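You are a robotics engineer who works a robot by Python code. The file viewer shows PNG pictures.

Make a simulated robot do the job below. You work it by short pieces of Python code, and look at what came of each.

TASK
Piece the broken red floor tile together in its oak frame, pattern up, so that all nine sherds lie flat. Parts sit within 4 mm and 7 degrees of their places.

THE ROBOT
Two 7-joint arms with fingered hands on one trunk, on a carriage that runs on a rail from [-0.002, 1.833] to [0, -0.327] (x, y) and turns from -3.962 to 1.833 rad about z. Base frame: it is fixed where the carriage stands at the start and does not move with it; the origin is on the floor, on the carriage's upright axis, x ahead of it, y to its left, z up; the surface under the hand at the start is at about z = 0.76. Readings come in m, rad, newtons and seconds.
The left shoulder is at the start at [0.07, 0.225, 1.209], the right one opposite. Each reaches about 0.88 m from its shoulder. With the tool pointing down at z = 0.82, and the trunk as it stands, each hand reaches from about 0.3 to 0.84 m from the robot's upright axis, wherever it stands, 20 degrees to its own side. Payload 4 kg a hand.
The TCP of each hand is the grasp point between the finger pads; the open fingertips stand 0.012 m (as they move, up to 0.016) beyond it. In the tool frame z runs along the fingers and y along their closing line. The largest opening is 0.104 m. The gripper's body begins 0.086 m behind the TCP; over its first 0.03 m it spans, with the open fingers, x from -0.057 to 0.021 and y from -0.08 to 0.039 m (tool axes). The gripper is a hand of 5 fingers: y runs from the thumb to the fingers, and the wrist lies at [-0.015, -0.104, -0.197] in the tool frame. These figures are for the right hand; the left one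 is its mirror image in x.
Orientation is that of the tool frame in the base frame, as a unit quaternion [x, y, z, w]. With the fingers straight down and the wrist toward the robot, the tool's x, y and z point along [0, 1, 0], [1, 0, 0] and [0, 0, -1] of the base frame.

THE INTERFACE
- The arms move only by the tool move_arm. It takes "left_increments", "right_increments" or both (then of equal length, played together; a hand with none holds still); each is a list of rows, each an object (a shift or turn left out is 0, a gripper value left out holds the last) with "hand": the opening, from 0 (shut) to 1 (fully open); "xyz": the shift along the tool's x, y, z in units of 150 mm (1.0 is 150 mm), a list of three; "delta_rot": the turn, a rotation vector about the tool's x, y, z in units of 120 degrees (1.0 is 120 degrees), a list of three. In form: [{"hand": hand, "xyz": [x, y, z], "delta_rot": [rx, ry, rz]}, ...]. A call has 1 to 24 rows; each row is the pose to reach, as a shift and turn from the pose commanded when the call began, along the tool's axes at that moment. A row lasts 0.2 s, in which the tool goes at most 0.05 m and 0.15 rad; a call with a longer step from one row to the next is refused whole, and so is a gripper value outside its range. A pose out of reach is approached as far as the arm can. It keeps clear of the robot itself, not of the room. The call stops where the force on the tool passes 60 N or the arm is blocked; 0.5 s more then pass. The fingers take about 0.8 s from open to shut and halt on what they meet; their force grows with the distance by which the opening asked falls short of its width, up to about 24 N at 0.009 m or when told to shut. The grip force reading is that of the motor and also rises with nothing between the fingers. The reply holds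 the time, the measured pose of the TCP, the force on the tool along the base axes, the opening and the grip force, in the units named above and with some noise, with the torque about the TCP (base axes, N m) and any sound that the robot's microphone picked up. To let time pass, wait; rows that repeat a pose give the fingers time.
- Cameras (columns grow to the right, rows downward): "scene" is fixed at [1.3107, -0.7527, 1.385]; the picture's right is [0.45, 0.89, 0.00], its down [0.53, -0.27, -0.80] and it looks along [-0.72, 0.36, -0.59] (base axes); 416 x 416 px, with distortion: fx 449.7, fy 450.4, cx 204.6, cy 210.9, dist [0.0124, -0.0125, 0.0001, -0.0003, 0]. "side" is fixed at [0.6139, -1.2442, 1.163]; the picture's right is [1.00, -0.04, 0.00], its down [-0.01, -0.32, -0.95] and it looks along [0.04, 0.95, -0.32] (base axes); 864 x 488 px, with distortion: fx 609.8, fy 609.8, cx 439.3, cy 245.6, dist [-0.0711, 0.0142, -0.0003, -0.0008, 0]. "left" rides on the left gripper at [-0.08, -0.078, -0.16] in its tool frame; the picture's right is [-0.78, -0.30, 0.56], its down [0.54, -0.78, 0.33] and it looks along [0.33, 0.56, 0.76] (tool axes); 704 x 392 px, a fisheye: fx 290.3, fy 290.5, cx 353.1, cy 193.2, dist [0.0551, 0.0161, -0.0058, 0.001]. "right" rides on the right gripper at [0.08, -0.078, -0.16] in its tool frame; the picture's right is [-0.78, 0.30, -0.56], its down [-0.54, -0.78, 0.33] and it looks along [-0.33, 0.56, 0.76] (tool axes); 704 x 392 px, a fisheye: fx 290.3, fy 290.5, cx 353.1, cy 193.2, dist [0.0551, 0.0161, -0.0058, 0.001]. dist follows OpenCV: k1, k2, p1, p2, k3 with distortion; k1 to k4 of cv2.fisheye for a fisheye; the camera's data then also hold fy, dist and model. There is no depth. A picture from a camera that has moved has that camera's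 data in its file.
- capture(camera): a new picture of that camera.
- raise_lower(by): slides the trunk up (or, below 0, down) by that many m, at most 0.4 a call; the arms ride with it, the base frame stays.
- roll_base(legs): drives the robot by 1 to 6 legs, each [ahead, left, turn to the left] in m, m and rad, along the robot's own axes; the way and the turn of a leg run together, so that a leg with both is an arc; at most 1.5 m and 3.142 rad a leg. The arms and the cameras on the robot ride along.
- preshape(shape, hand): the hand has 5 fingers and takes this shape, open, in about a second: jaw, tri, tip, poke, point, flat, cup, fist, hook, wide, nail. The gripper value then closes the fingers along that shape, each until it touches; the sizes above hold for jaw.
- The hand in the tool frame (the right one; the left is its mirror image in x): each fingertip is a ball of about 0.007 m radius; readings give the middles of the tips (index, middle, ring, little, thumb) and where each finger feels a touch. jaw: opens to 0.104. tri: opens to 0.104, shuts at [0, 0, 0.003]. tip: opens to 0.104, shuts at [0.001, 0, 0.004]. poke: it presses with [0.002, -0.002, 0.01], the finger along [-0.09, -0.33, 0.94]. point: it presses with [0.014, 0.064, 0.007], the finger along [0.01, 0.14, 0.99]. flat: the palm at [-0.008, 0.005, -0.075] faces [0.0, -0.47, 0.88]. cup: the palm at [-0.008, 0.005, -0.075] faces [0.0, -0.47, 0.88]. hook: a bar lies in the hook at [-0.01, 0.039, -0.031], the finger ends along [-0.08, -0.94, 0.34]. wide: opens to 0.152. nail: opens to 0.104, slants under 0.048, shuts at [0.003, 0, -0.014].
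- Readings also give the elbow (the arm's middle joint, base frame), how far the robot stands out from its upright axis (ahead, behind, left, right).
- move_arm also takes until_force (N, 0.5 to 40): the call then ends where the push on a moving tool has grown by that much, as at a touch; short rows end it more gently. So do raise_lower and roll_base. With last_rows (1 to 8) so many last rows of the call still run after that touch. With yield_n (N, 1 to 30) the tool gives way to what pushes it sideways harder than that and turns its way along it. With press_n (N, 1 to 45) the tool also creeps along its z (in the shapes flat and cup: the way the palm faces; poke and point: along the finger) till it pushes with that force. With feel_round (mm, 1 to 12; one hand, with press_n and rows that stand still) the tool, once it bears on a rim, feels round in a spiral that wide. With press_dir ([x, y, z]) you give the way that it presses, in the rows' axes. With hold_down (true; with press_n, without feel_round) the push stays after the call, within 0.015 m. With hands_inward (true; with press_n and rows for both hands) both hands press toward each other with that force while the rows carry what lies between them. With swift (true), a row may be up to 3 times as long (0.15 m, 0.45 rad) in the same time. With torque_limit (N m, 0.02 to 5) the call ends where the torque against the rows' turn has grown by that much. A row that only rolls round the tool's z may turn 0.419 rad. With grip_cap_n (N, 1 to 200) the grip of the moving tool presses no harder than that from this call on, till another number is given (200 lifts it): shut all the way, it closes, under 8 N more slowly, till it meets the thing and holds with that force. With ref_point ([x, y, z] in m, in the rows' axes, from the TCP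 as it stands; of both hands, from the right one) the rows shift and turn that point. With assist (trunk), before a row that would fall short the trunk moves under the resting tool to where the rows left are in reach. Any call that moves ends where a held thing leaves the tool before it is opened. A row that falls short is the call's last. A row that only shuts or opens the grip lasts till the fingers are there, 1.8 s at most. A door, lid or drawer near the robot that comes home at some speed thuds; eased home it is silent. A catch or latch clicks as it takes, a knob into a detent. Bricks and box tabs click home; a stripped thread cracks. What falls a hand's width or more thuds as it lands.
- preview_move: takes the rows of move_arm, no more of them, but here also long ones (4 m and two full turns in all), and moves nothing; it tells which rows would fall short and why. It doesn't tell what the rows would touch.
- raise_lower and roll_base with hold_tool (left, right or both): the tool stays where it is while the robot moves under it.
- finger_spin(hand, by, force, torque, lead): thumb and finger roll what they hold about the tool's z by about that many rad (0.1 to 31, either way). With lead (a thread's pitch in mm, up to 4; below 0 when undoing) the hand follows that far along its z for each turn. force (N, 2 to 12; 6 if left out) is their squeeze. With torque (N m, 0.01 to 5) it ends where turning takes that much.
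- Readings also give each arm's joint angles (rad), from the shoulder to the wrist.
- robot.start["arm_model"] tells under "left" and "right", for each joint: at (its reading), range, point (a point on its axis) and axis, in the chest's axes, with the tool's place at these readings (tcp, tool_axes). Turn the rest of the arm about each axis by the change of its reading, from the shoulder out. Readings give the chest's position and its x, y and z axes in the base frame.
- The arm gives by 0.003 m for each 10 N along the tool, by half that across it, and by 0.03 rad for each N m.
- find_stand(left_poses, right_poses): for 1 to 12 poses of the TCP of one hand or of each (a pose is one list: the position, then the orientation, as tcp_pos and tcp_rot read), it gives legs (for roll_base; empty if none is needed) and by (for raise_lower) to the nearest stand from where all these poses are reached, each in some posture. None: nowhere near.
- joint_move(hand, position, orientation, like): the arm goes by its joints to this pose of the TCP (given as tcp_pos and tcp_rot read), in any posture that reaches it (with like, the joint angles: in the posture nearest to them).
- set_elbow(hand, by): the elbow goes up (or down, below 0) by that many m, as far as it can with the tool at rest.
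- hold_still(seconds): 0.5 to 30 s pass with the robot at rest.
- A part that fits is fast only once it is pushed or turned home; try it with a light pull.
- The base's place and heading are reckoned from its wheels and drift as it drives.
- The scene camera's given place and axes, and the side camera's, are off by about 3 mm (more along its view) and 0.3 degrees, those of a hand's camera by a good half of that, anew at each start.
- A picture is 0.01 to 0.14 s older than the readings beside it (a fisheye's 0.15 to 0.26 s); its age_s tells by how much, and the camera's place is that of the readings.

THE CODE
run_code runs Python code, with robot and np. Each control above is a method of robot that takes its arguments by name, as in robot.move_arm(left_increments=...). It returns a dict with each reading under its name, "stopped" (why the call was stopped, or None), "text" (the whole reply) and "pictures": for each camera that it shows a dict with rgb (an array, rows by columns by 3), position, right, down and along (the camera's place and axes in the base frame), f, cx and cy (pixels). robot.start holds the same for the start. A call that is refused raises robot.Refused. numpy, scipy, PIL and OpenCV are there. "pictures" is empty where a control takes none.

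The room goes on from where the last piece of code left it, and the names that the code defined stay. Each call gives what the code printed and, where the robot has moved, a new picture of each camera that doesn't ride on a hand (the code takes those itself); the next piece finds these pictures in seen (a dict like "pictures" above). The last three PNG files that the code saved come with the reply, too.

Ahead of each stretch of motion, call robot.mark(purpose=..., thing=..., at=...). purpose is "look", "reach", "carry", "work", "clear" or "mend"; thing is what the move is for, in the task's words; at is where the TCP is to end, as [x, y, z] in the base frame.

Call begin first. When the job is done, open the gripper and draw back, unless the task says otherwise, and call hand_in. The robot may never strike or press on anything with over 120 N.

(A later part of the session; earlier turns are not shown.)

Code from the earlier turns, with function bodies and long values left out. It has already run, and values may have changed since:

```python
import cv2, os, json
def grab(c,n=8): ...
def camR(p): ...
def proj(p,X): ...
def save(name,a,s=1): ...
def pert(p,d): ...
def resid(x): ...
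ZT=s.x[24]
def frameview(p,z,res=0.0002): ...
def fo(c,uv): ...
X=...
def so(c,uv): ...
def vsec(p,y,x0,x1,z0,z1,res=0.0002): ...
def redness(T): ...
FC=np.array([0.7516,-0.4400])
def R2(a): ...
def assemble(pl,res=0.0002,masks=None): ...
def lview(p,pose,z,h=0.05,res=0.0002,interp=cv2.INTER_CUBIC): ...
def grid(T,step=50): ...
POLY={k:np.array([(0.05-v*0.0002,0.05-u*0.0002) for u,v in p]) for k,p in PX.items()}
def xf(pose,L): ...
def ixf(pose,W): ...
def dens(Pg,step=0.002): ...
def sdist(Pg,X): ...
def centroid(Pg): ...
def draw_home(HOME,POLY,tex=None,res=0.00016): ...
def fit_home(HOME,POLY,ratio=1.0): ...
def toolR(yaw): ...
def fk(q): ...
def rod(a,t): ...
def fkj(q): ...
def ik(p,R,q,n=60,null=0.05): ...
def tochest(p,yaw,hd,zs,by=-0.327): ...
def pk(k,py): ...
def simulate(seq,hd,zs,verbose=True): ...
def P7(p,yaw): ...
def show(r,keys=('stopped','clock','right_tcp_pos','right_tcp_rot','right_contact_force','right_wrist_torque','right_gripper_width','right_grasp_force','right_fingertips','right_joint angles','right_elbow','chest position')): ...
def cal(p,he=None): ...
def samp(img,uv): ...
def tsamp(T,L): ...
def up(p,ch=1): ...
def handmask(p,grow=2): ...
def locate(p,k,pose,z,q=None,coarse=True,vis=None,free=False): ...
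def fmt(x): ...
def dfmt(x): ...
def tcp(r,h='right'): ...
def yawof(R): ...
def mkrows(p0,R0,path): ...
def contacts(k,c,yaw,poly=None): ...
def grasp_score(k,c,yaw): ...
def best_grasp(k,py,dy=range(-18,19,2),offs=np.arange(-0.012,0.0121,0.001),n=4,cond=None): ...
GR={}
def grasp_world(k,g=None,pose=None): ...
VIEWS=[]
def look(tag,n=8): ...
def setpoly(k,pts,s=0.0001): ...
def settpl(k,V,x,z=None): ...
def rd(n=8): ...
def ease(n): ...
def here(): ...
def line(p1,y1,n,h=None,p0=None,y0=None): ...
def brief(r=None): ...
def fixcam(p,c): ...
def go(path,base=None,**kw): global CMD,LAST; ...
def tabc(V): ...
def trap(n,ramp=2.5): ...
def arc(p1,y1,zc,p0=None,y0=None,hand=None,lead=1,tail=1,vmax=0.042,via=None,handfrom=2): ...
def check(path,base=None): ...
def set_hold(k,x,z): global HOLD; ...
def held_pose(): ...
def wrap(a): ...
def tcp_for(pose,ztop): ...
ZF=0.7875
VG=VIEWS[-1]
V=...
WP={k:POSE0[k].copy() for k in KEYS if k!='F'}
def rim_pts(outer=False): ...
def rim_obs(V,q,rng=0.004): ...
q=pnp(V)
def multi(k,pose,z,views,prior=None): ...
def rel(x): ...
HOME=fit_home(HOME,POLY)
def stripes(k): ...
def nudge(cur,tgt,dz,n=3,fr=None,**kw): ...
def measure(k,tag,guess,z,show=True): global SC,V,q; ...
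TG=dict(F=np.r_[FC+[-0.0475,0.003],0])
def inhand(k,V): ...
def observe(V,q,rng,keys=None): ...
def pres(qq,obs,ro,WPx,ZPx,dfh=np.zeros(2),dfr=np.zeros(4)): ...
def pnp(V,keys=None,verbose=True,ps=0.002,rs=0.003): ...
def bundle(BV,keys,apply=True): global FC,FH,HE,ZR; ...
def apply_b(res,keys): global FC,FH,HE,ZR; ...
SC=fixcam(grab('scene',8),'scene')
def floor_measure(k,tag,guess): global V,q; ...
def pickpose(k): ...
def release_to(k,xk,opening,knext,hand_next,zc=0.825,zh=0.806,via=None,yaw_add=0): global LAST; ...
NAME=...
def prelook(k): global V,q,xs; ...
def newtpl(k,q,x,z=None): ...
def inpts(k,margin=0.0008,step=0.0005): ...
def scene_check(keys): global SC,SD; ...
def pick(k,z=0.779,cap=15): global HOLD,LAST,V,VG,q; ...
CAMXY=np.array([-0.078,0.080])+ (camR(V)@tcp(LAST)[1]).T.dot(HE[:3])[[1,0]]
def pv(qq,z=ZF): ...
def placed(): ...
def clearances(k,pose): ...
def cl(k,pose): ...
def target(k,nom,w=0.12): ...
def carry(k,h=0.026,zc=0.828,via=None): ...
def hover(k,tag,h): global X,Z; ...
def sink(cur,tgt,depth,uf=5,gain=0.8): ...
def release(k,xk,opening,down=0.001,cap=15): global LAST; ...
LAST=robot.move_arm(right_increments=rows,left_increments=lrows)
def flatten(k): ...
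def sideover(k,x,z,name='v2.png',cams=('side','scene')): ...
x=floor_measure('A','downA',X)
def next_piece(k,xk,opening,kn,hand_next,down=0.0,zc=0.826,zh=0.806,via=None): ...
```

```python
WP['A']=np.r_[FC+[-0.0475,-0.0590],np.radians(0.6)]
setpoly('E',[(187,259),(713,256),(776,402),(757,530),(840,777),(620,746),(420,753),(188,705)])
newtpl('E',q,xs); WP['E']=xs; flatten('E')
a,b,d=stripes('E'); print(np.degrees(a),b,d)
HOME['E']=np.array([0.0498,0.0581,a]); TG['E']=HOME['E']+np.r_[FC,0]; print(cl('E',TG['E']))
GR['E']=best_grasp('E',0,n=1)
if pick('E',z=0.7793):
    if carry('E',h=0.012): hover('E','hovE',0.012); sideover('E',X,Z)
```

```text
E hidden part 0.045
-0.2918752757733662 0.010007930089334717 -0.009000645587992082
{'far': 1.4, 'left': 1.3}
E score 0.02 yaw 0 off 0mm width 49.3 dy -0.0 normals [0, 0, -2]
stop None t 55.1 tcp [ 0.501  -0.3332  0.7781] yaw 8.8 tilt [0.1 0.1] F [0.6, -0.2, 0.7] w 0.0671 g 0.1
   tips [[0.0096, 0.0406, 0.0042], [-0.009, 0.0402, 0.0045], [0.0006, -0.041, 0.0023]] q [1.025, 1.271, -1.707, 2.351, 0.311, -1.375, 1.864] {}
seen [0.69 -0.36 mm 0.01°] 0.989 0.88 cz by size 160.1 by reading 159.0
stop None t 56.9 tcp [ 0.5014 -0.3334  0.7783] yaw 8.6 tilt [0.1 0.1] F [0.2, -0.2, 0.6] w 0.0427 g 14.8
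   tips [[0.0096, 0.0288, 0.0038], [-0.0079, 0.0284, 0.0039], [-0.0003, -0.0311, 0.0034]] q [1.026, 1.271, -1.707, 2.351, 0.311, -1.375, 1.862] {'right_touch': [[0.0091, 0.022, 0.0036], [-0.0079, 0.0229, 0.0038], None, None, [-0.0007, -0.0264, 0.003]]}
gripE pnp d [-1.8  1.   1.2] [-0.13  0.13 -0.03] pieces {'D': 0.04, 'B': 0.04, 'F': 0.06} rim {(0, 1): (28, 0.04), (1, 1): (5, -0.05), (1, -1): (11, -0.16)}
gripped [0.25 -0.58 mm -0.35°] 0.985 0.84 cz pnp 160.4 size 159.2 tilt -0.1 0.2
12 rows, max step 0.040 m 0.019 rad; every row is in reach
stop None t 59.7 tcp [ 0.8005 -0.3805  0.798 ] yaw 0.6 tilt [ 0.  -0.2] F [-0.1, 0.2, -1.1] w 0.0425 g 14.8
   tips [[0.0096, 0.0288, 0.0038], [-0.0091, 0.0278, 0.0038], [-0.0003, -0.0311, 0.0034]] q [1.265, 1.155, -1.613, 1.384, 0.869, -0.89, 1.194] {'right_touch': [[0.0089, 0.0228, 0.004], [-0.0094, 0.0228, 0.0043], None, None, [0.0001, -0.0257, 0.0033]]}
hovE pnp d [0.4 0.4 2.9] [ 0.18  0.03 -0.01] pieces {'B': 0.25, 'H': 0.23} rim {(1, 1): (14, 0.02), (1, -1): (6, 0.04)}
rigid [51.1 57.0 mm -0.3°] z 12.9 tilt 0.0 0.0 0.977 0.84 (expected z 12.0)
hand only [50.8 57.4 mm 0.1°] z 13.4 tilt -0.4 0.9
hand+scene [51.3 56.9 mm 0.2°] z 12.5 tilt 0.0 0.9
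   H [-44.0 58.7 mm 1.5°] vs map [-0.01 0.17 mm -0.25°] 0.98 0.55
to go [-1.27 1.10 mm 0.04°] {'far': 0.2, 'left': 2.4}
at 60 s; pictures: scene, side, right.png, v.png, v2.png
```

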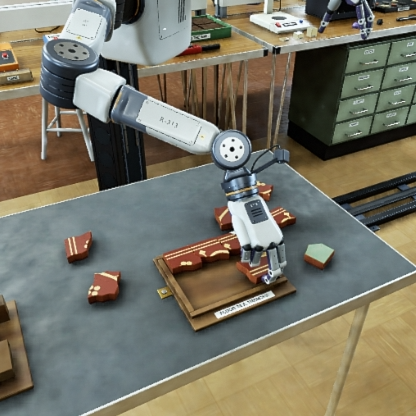

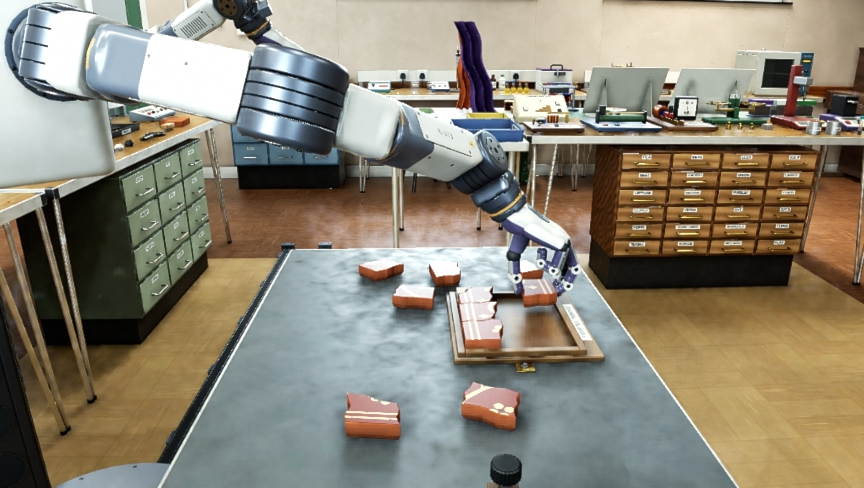

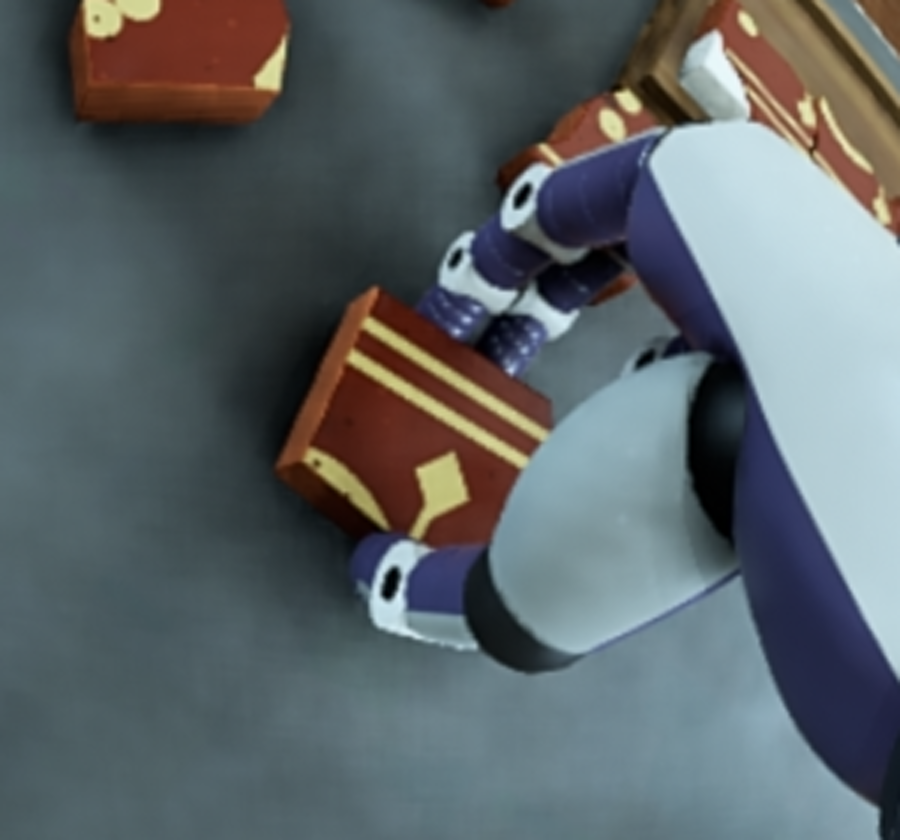

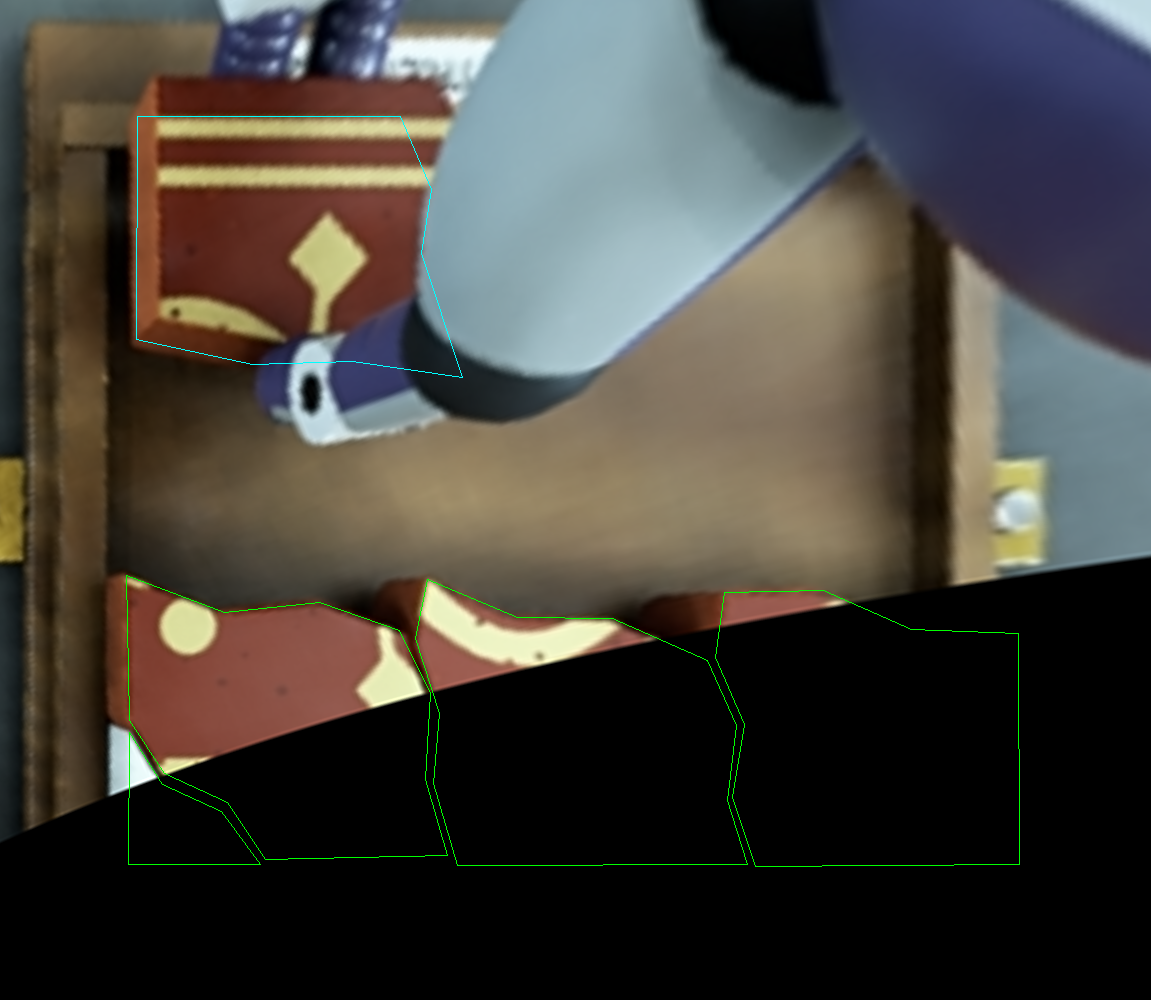

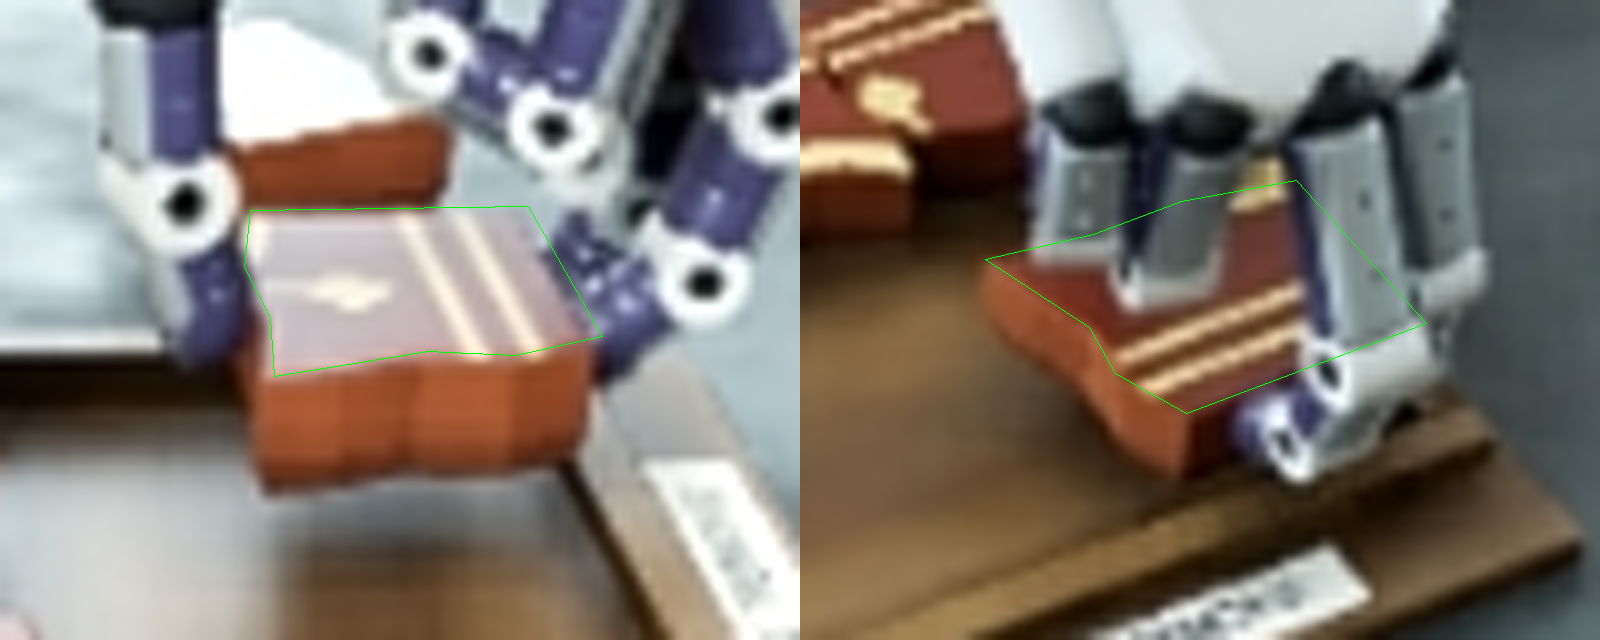

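```python
sink(np.r_[FC+[0.0510,0.0570],np.radians(-0.1)],TG['E'],0.0128,uf=6,gain=0.85)
hover('E','downE',0); x=floor_measure('E','downE',X); print(cl('E',x))
```

```text
stop None t 60.7 tcp [ 0.7999 -0.3795  0.7875] yaw 0.2 tilt [ 0.3 -0.2] F [1.3, -1.1, 0.1] w 0.0425 g 14.9
   tips [[0.0096, 0.0288, 0.0038], [-0.0091, 0.0278, 0.0038], [-0.0003, -0.0311, 0.0034]] q [1.243, 1.141, -1.613, 1.374, 0.846, -0.88, 1.225] {'right_touch': [[0.0087, 0.0239, 0.0045], [-0.009, 0.0228, 0.0043], None, None, [-0.0002, -0.0258, 0.0029]]}
   sank 10.5 [0.01, -0.07, -0.02]
downE pnp d [-1.5  1.   0.4] [0.03 0.05 0.07] pieces {'H': 0.28} rim {(1, 1): (8, -0.11), (1, -1): (6, 0.04)}
rigid [49.7 58.4 mm -0.7°] z 0.1 tilt 0.0 0.0 0.975 0.85 (expected z 0.0)
hand only [49.1 59.1 mm -0.3°] z 1.3 tilt -0.2 0.8
hand+scene [49.2 59.0 mm -0.4°] z 1.2 tilt 0.1 0.8
   H [-44.0 58.7 mm 1.4°] vs map [0.03 0.22 mm -0.34°] 0.97 0.5
to go [0.08 -0.29 mm 0.39°] {'far': 1.3, 'left': 0.9}
downE pnp d [-1.5  0.9  0.4] [0.03 0.05 0.07] pieces {'H': 0.28} rim {(1, 1): (8, -0.11), (1, -1): (6, 0.08)}
E at floor height [49.8 58.3 mm -0.7°] 0.975 0.85 | free [49.1 59.1 mm -0.3°] z 1.3 tilt -0.2 0.8
{'far': 1.2, 'left': 0.9}
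at 61 s; pictures: scene, side, v.png
```

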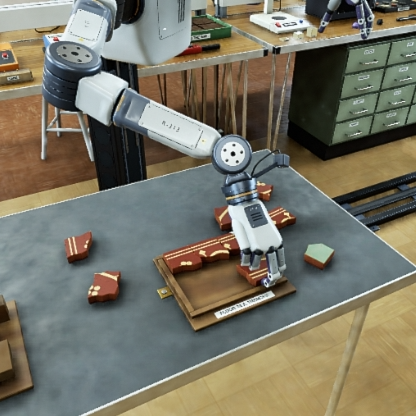

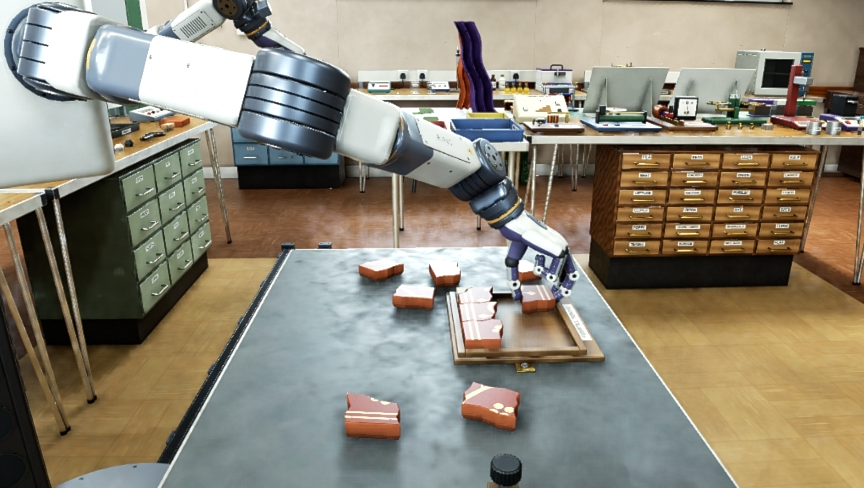

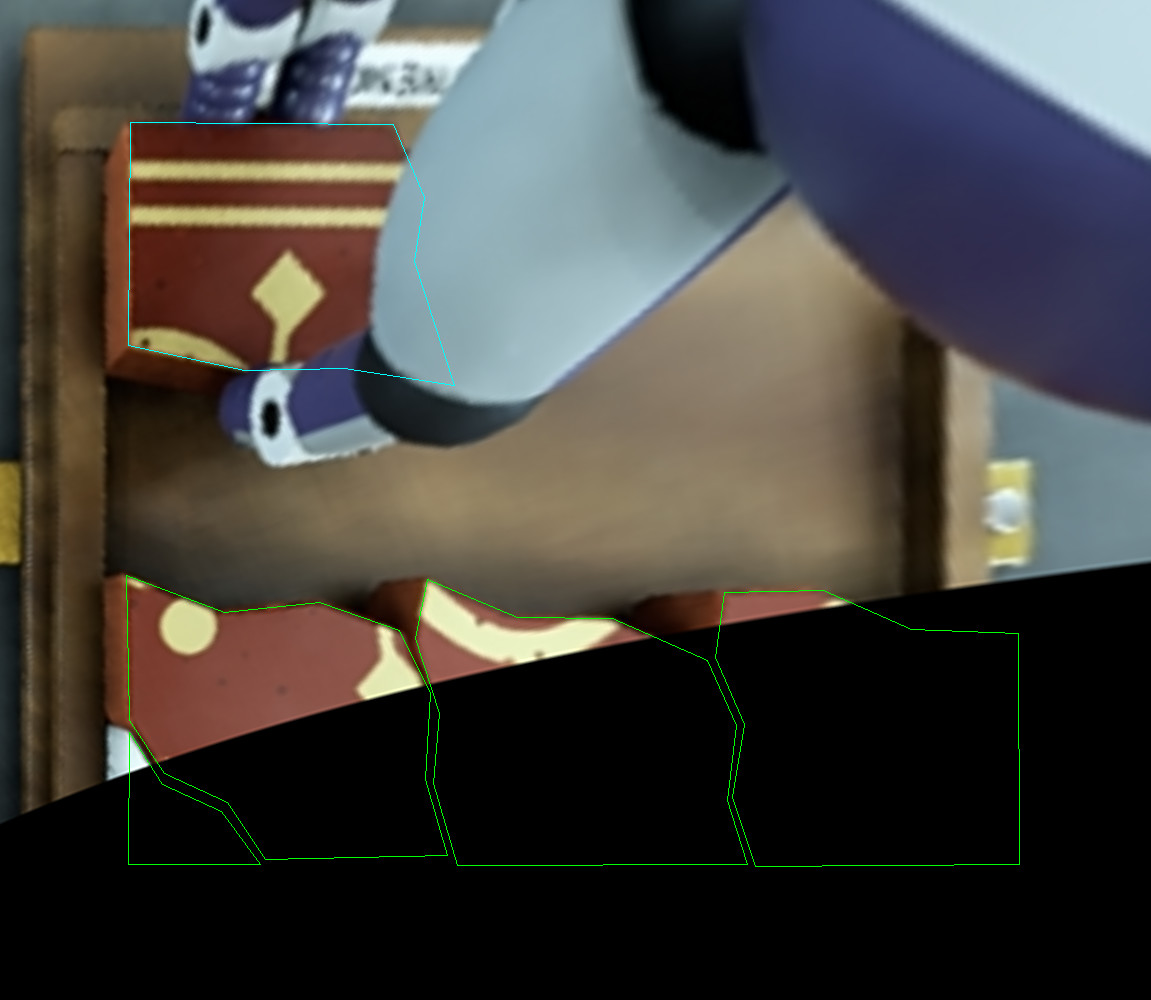

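```python
if next_piece('E',np.r_[FC+[0.0497,0.0584],np.radians(-0.6)],0.57,'C',0.68):
    prelook('C'); scene_check('FHAE')
```

```text
10 rows, max step 0.042 m 0.023 rad; every row is in reach
stop None t 62.1 tcp [ 0.8008 -0.3796  0.787 ] yaw 0.3 tilt [ 0.2 -0.2] F [0.7, -0.3, 0.3] w 0.0597 g 0.0
   tips [[0.0085, 0.0371, 0.004], [-0.0084, 0.0369, 0.0038], [0.0006, -0.0389, 0.0035]] q [1.241, 1.141, -1.614, 1.372, 0.846, -0.878, 1.223] {}
stop None t 64.3 tcp [ 0.6112 -0.351   0.8063] yaw -5.6 tilt [ 0.2 -0. ] F [0.1, 0.6, -0.1] w 0.0705 g 0.0
   tips [[0.0092, 0.0421, 0.0038], [-0.0095, 0.042, 0.0038], [0.0009, -0.044, 0.0037]] q [1.189, 1.285, -1.639, 2.096, 0.578, -1.342, 1.794] {}
preC pnp d [-0.4  2.   1.8] [-0.03  0.   -0.03] pieces {'C': 0.18, 'D': 0.17, 'B': 0.43, 'E': 0.84} rim {(0, 1): (9, 0.08), (1, 1): (10, 0.04), (0, -1): (5, -0.07)}
C [0.6100 -0.3454 -96.8°] [-0.09 -0.02 mm 0.08°] 0.973 0.98
scene F [-47.7 3.4 mm -0.2°] vs map [0.00 0.32 mm 0.01°] 0.97 0.98
scene H [-44.0 58.8 mm 1.8°] vs map [-0.04 0.31 mm 0.06°] 0.95 0.96
scene A [-47.6 -58.7 mm 0.5°] vs map [-0.13 0.29 mm -0.11°] 0.96 0.98
scene E [47.7 59.7 mm -0.5°] vs map [-2.00 1.27 mm 0.15°] 0.98 1.0
at 64 s; pictures: scene, side, v.png, v2.png, right.png
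```

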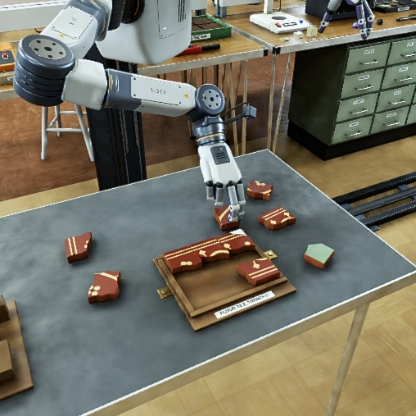

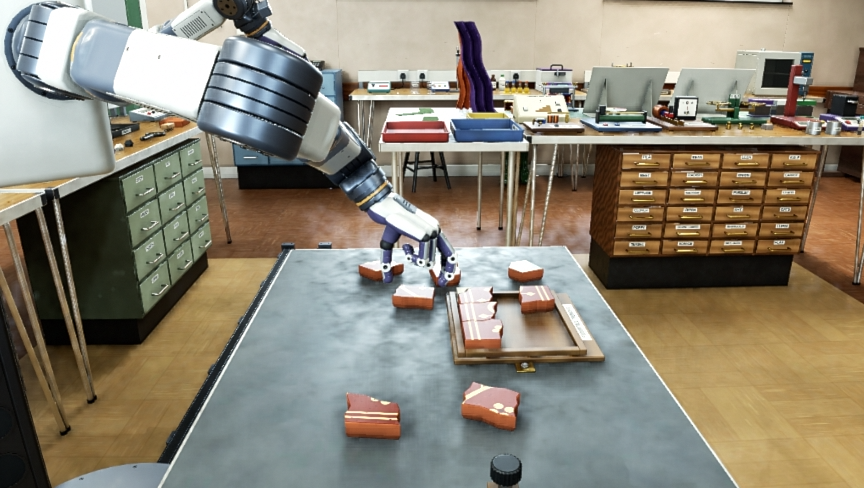

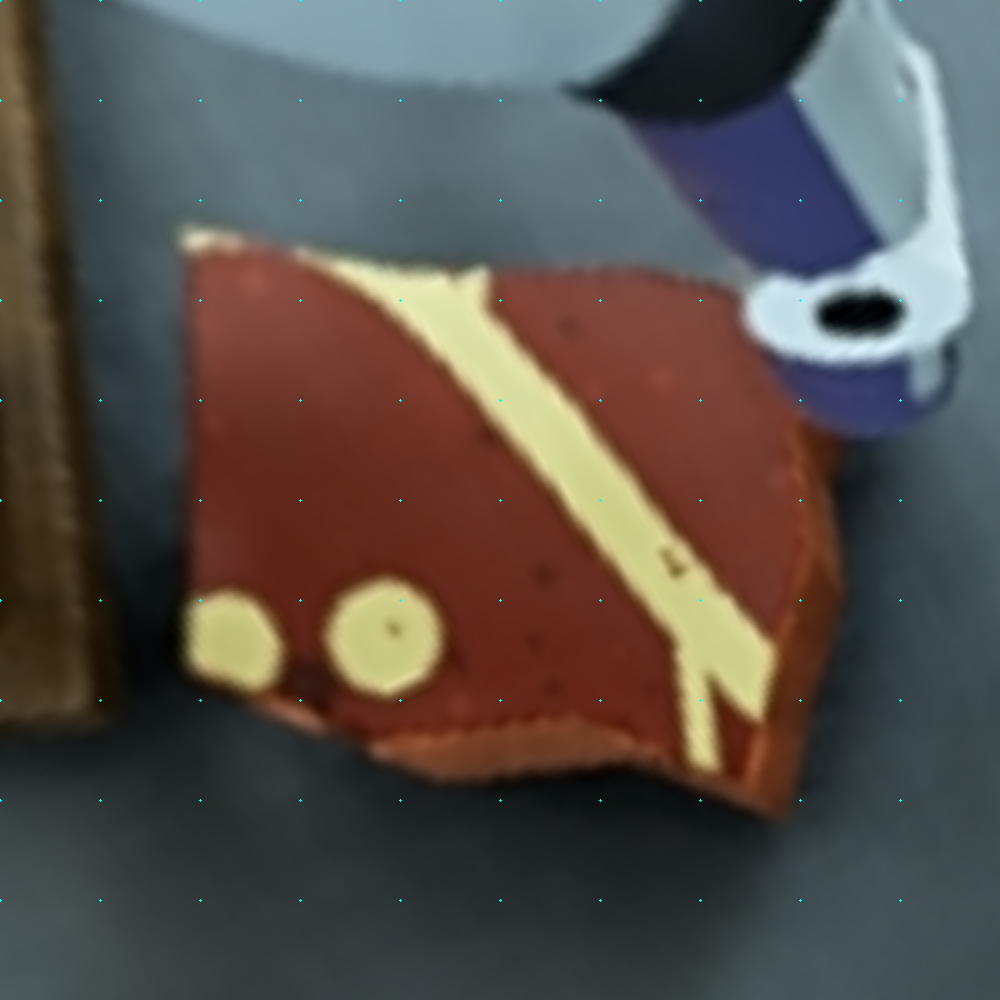

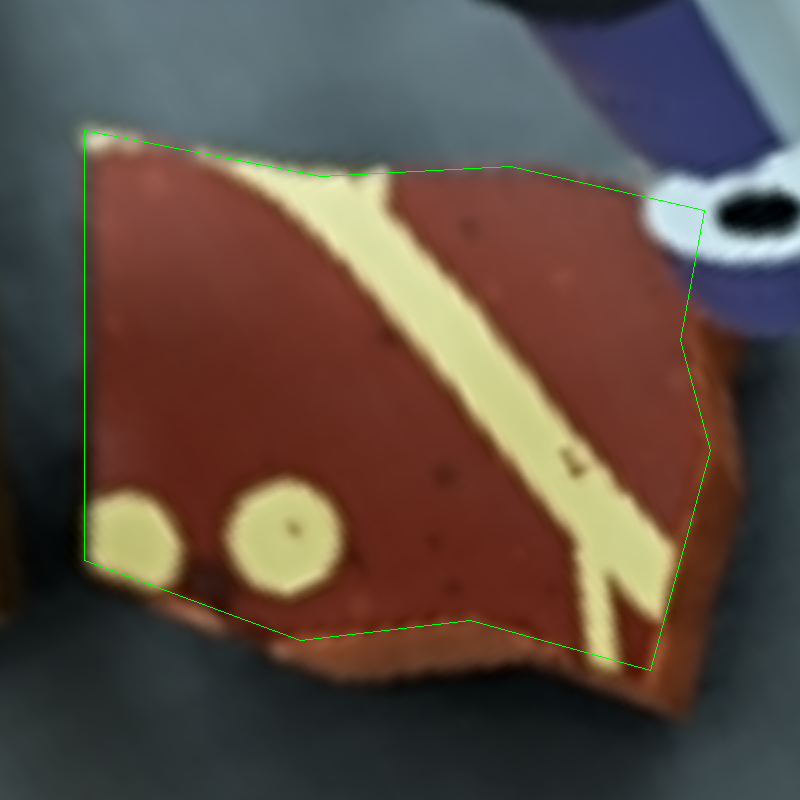

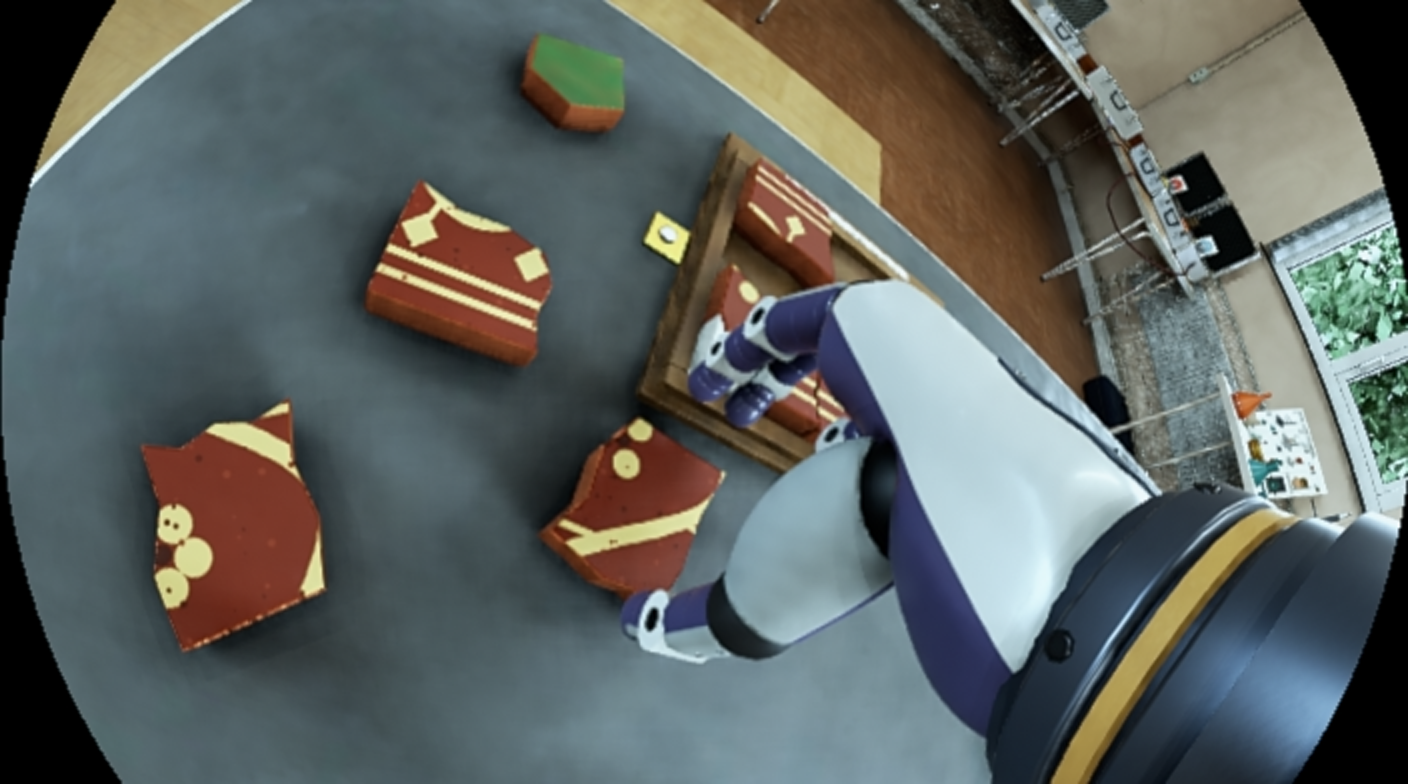

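```python
q2=pnp(V,keys='CDB')
x,cc,f=locate(V,'E',WP['E'],ZF,q=q2,coarse=False); print('hand cam',rel(x),cc,f)
print(rel(multi('E',x,ZF,[(V,q2,1,2),(SC,SC,1,4)])))
sideover('E',x,ZF)
```

```text
preC pnp d [1.2 4.7 1.7] [-0.79  0.49 -0.13] pieces {'C': 0.16, 'D': 0.18, 'B': 0.62} rim {(0, 1): (16, -0.1), (1, 1): (10, 0.18), (0, -1): (5, -0.22)}
hand cam [46.2 60.0 mm 0.1°] 0.9348119907146136 0.989763779527559
[47.2 59.8 mm -0.2°] z -0.5 tilt -1.0 -0.4
at 64 s; pictures: v2.png
```

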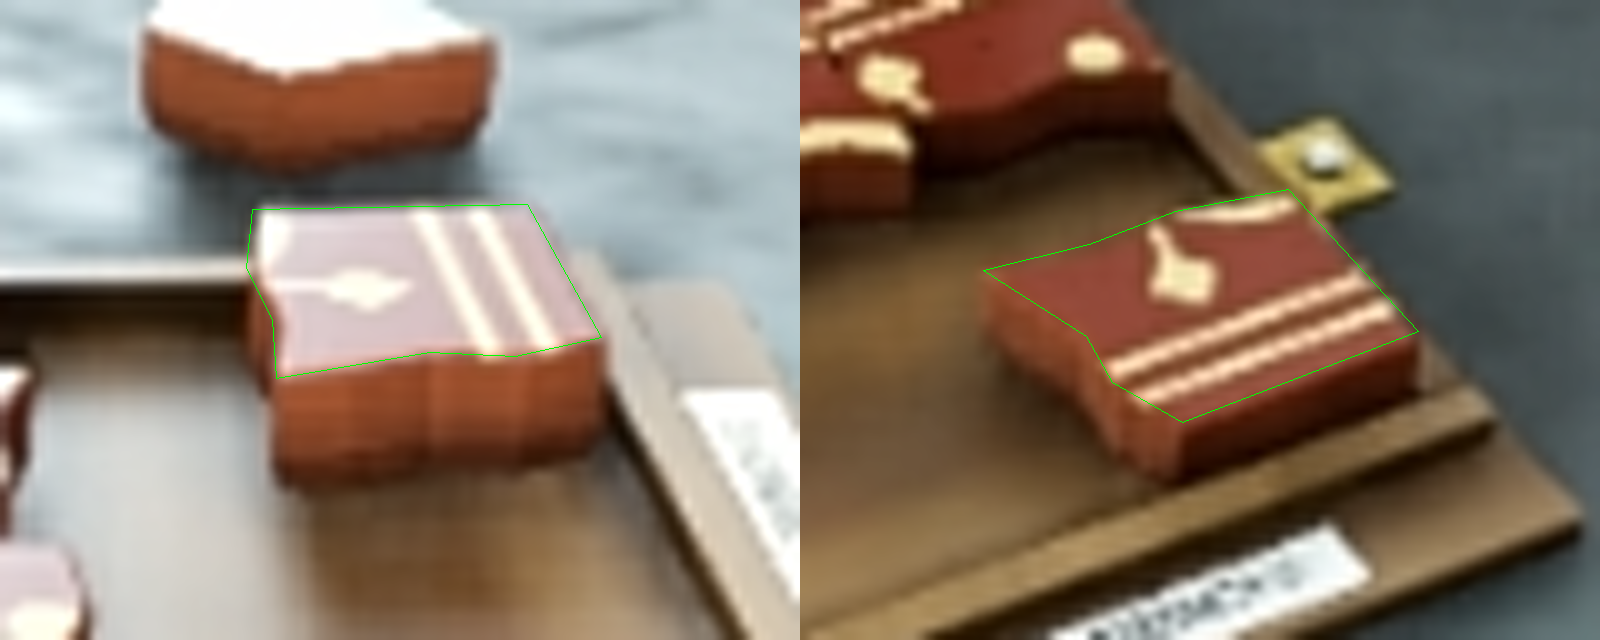

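```python
WP['E']=np.r_[FC+[0.0475,0.0594],np.radians(-0.4)]
q=pnp(V)
xs,cc,f=locate(V,'C',WP['C'],ZT,q=q,coarse=False); print(dfmt(xs-WP['C']))
setpoly('C',[(186,228),(415,270),(630,268),(806,310),(784,440),(809,560),(748,780),(580,718),(380,742),(187,672)])
newtpl('C',q,xs); WP['C']=xs; flatten('C')
HOME['C']=np.array([0.0,0.0581,0.0])
TG['C']=target('C',HOME['C']+np.r_[FC,0],w=0.05); print(cl('C',HOME['C']+np.r_[FC,0]))
GR['C']=best_grasp('C',90,n=6)
xd,cc,f=locate(V,'D',WP['D'],ZT,q=q,coarse=False); xb,cc,f=locate(V,'B',WP['B'],ZT,q=q,coarse=False)
VC=V;QC=q
save('v.png',grid(cv2.resize(lview(q,xd,ZT),None,fx=2,fy=2,interpolation=cv2.INTER_CUBIC),100))
save('v2.png',grid(cv2.resize(lview(q,xb,ZT),None,fx=2,fy=2,interpolation=cv2.INTER_CUBIC),100))
```

```text
preC pnp d [0.4 3.4 1.8] [-0.42  0.26 -0.08] pieces {'C': 0.16, 'D': 0.14, 'B': 0.45, 'E': 0.26} rim {(0, 1): (14, -0.13), (1, 1): (10, 0.09), (0, -1): (5, -0.15)}
[-0.13 -0.02 mm 0.03°]
C hidden part 0.015
target C [-0.3 58.2 mm -0.1°] {'F': 0.1, 'H': -0.7, 'E': -0.7, 'left': 1.2}
{'F': 0.1, 'H': -0.4, 'E': -0.9, 'left': 1.2}
C score 0.81 yaw 92 off -3mm width 60.1 dy 0.6 normals [-2, -2, -5]
C score 0.92 yaw 92 off 0mm width 60.7 dy 0.6 normals [-2, -2, -10]
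C score 0.96 yaw 92 off 1mm width 60.9 dy 0.6 normals [-2, -2, -10]
C score 0.96 yaw 92 off -1mm width 60.5 dy 0.6 normals [-2, -2, -10]
C score 0.96 yaw 90 off 0mm width 60.9 dy -0.0 normals [0, 0, -12]
C score 0.99 yaw 92 off -4mm width 60.0 dy 0.6 normals [-2, -2, 4]
at 64 s; pictures: v.png, v2.png
```

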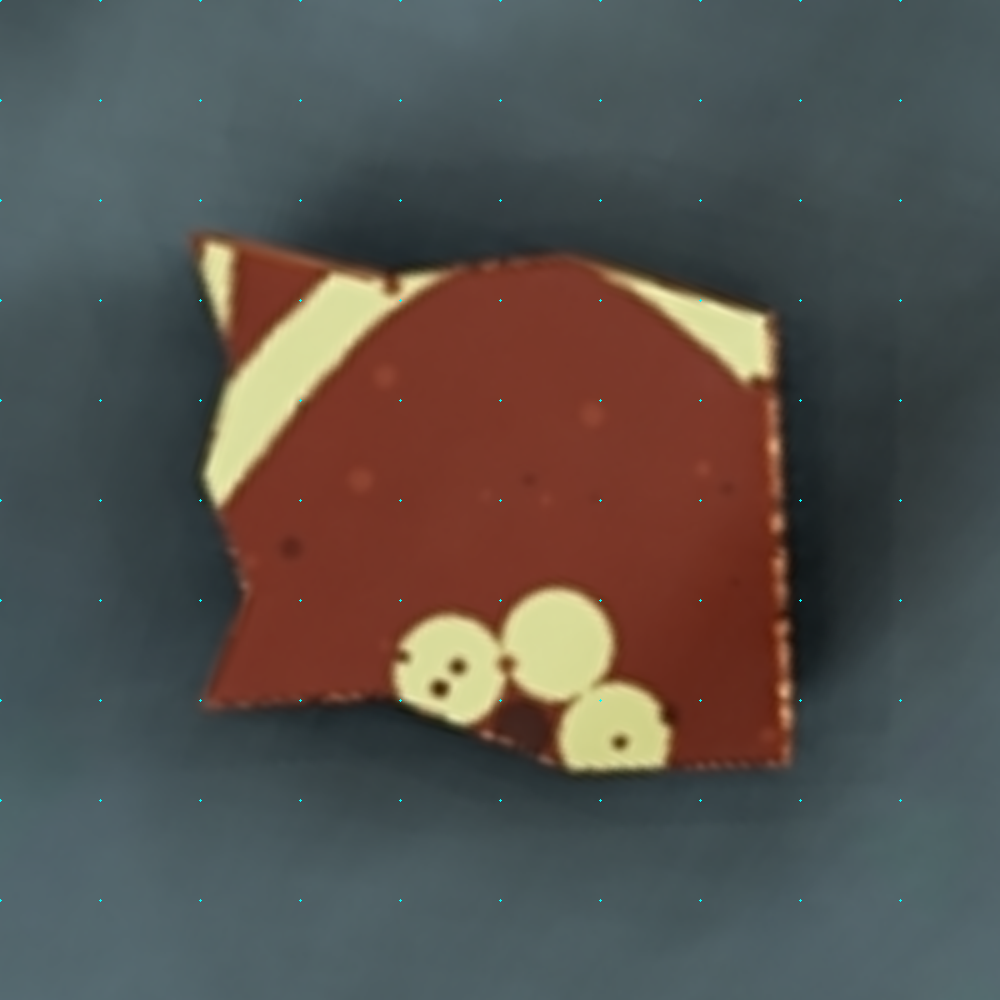

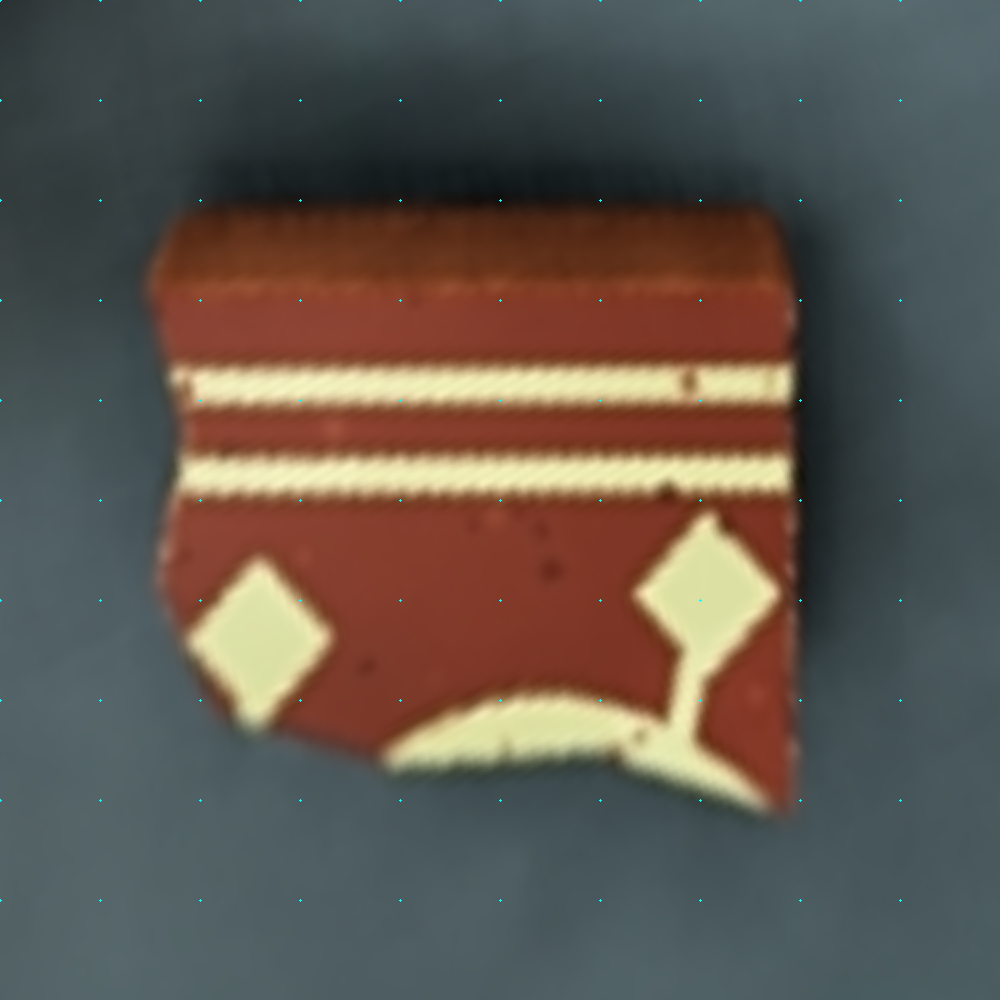

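```python
setpoly('D',[(190,230),(393,277),(567,253),(775,312),(793,767),(567,770),(395,700),(205,710),(246,590),(203,470),(230,362)])
setpoly('B',[(148,285),(794,283),(795,825),(590,757),(390,771),(220,718),(158,580),(182,435)])
newtpl('D',QC,xd); flatten('D'); WP['D']=xd
newtpl('B',QC,xb); flatten('B'); WP['B']=xb
GR['C']=best_grasp('C',90,dy=[91],offs=[-0.003],n=1)
g=list(GR['C']); g[3]=g[3]-0.0007*np.array([np.cos(g[4]),np.sin(g[4])]); GR['C']=tuple(g)
q=pnp(V)
if pick('C',z=0.7793):
    if carry('C',h=0.025): hover('C','hovC',0.025); sideover('C',X,Z)
```

```text
D hidden part 0.0
B hidden part 0.0
C score 2.38 yaw 181 off -3mm width 46.3 dy -1.7 normals [6, -3, 0]
preC pnp d [0.6 3.8 1.6] [-0.53  0.29 -0.12] pieces {'C': 0.09, 'D': 0.07, 'B': 0.15, 'E': 0.3} rim {(0, 1): (14, -0.1), (1, 1): (10, 0.01), (0, -1): (5, -0.11)}
Traceback (most recent call last):
  File "code57", line 9, in <module>
    if pick('C',z=0.7793):
       ~~~~^^^^^^^^^^^^^^
  File "code40", line 9, in pick
    go([(np.r_[c,z+h*0.75],yw,None),(np.r_[c,z+h*0.36],yw,None),(np.r_[c,z+h*0.08],yw,None),(np.r_[c,z],yw,None)]); brief()
    ~~^^^^^^^^^^^^^^^^^^^^^^^^^^^^^^^^^^^^^^^^^^^^^^^^^^^^^^^^^^^^^^^^^^^^^^^^^^^^^^^^^^^^^^^^^^^^^^^^^^^^^^^^^^^^
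  File "code24", line 7, in go
    LAST=robot.move_arm(right_increments=rows,**kw); CMD=(np.array(path[-1][0]),path[-1][1]); return LAST
Refused: row 1 steps farther than a row can; nothing moved
at 64 s; pictures: scene, side
```

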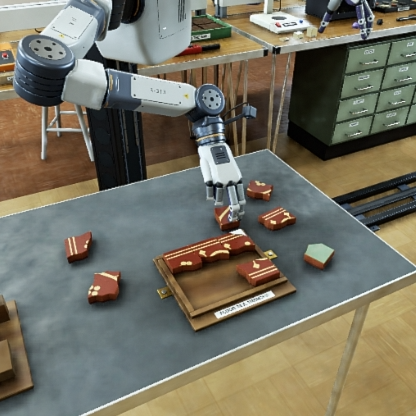

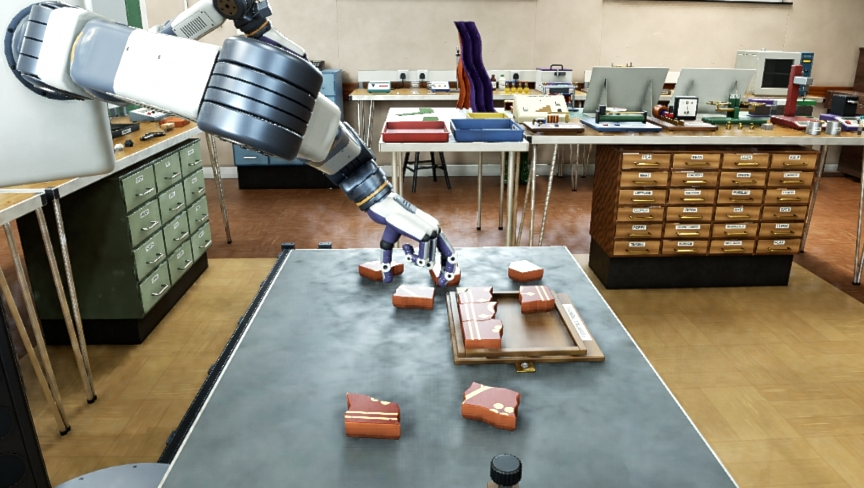

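```python
GR['C']=best_grasp('C',90,dy=[1],offs=[-0.003],n=1)
g=list(GR['C']); g[3]=g[3]-0.0007*np.array([np.cos(g[4]),np.sin(g[4])]); GR['C']=tuple(g)
def pick(k,z=0.779,cap=15):
    global LAST,V,q,HOLD,VG
    c,yw=pickpose(k); p,y=here(); yw=y+wrap(yw-y); assert abs(yw-y)<0.13
    q0=cal(V); P=np.r_[WP[k][:2],ZT]; app=q0['position']+camR(q0).T@(camR(q)@(P-q['position']))
    d=(P-app)*0.6; c=c-d[:2]; z=z-d[2]; print('offset',np.round((P-app)*1e3,1))
    robot.mark(purpose='reach',thing=NAME[k],at=[float(c[0]),float(c[1]),float(z)])
    h=p[2]-z
    go([(np.r_[c,z+h*0.75],yw,None),(np.r_[c,z+h*0.36],yw,None),(np.r_[c,z+h*0.08],yw,None),(np.r_[c,z],yw,None)]); brief()
    V=look('at'+k); q0=cal(V); x,cc,f=locate(V,k,WP[k],ZT,q=q0,coarse=0.004); m=multi(k,x,ZT,[(V,q0,1,0)])
    cz=q0['position'][2]-m[3]; print('seen',dfmt(x-WP[k]),round(cc,3),round(f,2),'cz by size %.1f by reading %.1f'%(cz*1e3,(q0['position'][2]-ZT)*1e3))
    if cc>0.9 and np.hypot(*(x-WP[k])[:2])<0.0045 and abs(LAST['right_contact_force'][2])<3.5 and all(t is None for t in LAST.get('right_touch',[None])):
        ok=shut(k,x,cap)
    else: ok=False
    save('right.png',V['rgb'][100:380,200:500],3); return ok
def shut(k,x,cap=15):
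    global LAST,V,q,HOLD,VG
    LAST=robot.move_arm(right_increments=[{'hand':0.0}],grip_cap_n=cap); brief()
    w=WP.pop(k)
    VG=V=look('grip'+k); q=pnp(V); q0=cal(V)
    x,cc,f=locate(V,k,x,ZT,q=q0,coarse=0.004); m=multi(k,x,ZT,[(V,q0,1,0)])
    set_hold(k,x,ZT); c3=[q['position'][2]-ZT,q0['position'][2]-m[3],q0['position'][2]-ZT]; HOLD['cz']=float(np.median(c3))
    p,y=here(); HOLD['xy']=R2(y).T@(x[:2]-q0['position'][:2])+CAMXY
    print('gripped',dfmt(x-w),round(cc,3),round(f,2),'cz pnp/size/reading',np.round(np.array(c3)*1e3,1),'tilt %.1f %.1f'%(np.degrees(m[4]),np.degrees(m[5])))
    t=LAST.get('right_touch',[None]*5)
    return t[4] is not None and (t[0] is not None or t[1] is not None)
if pick('C',z=0.7793):
    if carry('C',h=0.025): hover('C','hovC',0.025); sideover('C',X,Z)
```

```text
C score 1.22 yaw 91 off -3mm width 60.2 dy 0.3 normals [-1, -1, -11]
offset [-0.6  1.9  2.1]
stop None t 65.3 tcp [ 0.6102 -0.3488  0.7758] yaw -6.2 tilt [ 0.2 -0. ] F [0.4, 0.4, -1.3] w 0.0707 g 0.1
   tips [[0.0092, 0.0421, 0.0038], [-0.0095, 0.042, 0.0038], [0.0009, -0.044, 0.0037]] q [1.131, 1.244, -1.658, 2.049, 0.52, -1.312, 1.847] {}
seen [0.03 -0.38 mm 0.17°] 0.978 0.95 cz by size 158.9 by reading 156.0
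stop None t 66.9 tcp [ 0.6102 -0.3488  0.7761] yaw -6.2 tilt [ 0.2 -0. ] F [0.3, -0.7, -0.8] w 0.0552 g 14.7
   tips [[0.0083, 0.0358, 0.0037], [-0.0094, 0.0348, 0.0042], [-0.0006, -0.0358, 0.0037]] q [1.131, 1.244, -1.656, 2.051, 0.52, -1.312, 1.847] {'right_touch': [[0.0083, 0.03, 0.0042], [-0.0088, 0.0301, 0.0043], None, None, [0.0004, -0.0315, 0.0033]]}
gripC pnp d [-2.4  0.5  0.2] [ 0.28 -0.37 -0.18] pieces {'D': 0.13, 'B': 0.41, 'E': 0.33} rim {(0, 1): (25, -0.1), (1, 1): (12, -0.2), (0, -1): (4, 0.12), (1, -1): (3, -0.15)}
gripped [1.66 -0.32 mm -0.66°] 0.977 0.95 cz pnp/size/reading [156.3 157.1 156.2] tilt -0.4 -0.1
16 rows, max step 0.028 m 0.147 rad; every row is in reach
stop None t 70.4 tcp [ 0.7548 -0.3821  0.8104] yaw 91.1 tilt [-0.   0.3] F [0.4, -1.5, -1.0] w 0.0544 g 15.0
   tips [[0.009, 0.0343, 0.0042], [-0.0079, 0.0341, 0.0041], [-0.0006, -0.0358, 0.0037]] q [1.23, 1.141, -1.518, 0.993, 2.262, -1.058, -1.377] {'right_touch': [[0.0099, 0.0301, 0.0043], [-0.0078, 0.0297, 0.004], None, None, [0.0012, -0.0323, 0.0022]]}
hovC pnp d [0.6 0.6 0.8] [0.25 0.07 0.08] pieces {'D': 0.11, 'B': 0.12, 'F': 0.07, 'H': 0.06, 'A': 0.06} rim {(0, 1): (8, 0.01), (0, -1): (5, 0.2)}
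rigid [1.9 57.3 mm 0.1°] z 27.3 tilt 0.0 0.0 0.989 0.96 (expected z 25.0)
hand only [2.2 57.5 mm 0.1°] z 26.6 tilt -0.7 0.0
hand+scene [2.8 58.1 mm 0.0°] z 25.0 tilt -1.1 1.4
   F [-47.7 3.1 mm -0.1°] vs map [0.03 -0.02 mm 0.12°] 0.98 1.0
   H [-44.0 58.6 mm 1.7°] vs map [0.02 0.06 mm 0.01°] 0.99 1.0
   A [-47.5 -59.0 mm 0.7°] vs map [-0.02 0.02 mm 0.09°] 0.99 0.62
to go [-2.14 0.90 mm -0.15°] {'F': -0.2, 'H': 1.4, 'E': -2.9, 'left': 2.0}
at 70 s; pictures: scene, side, right.png, v.png, v2.png
```

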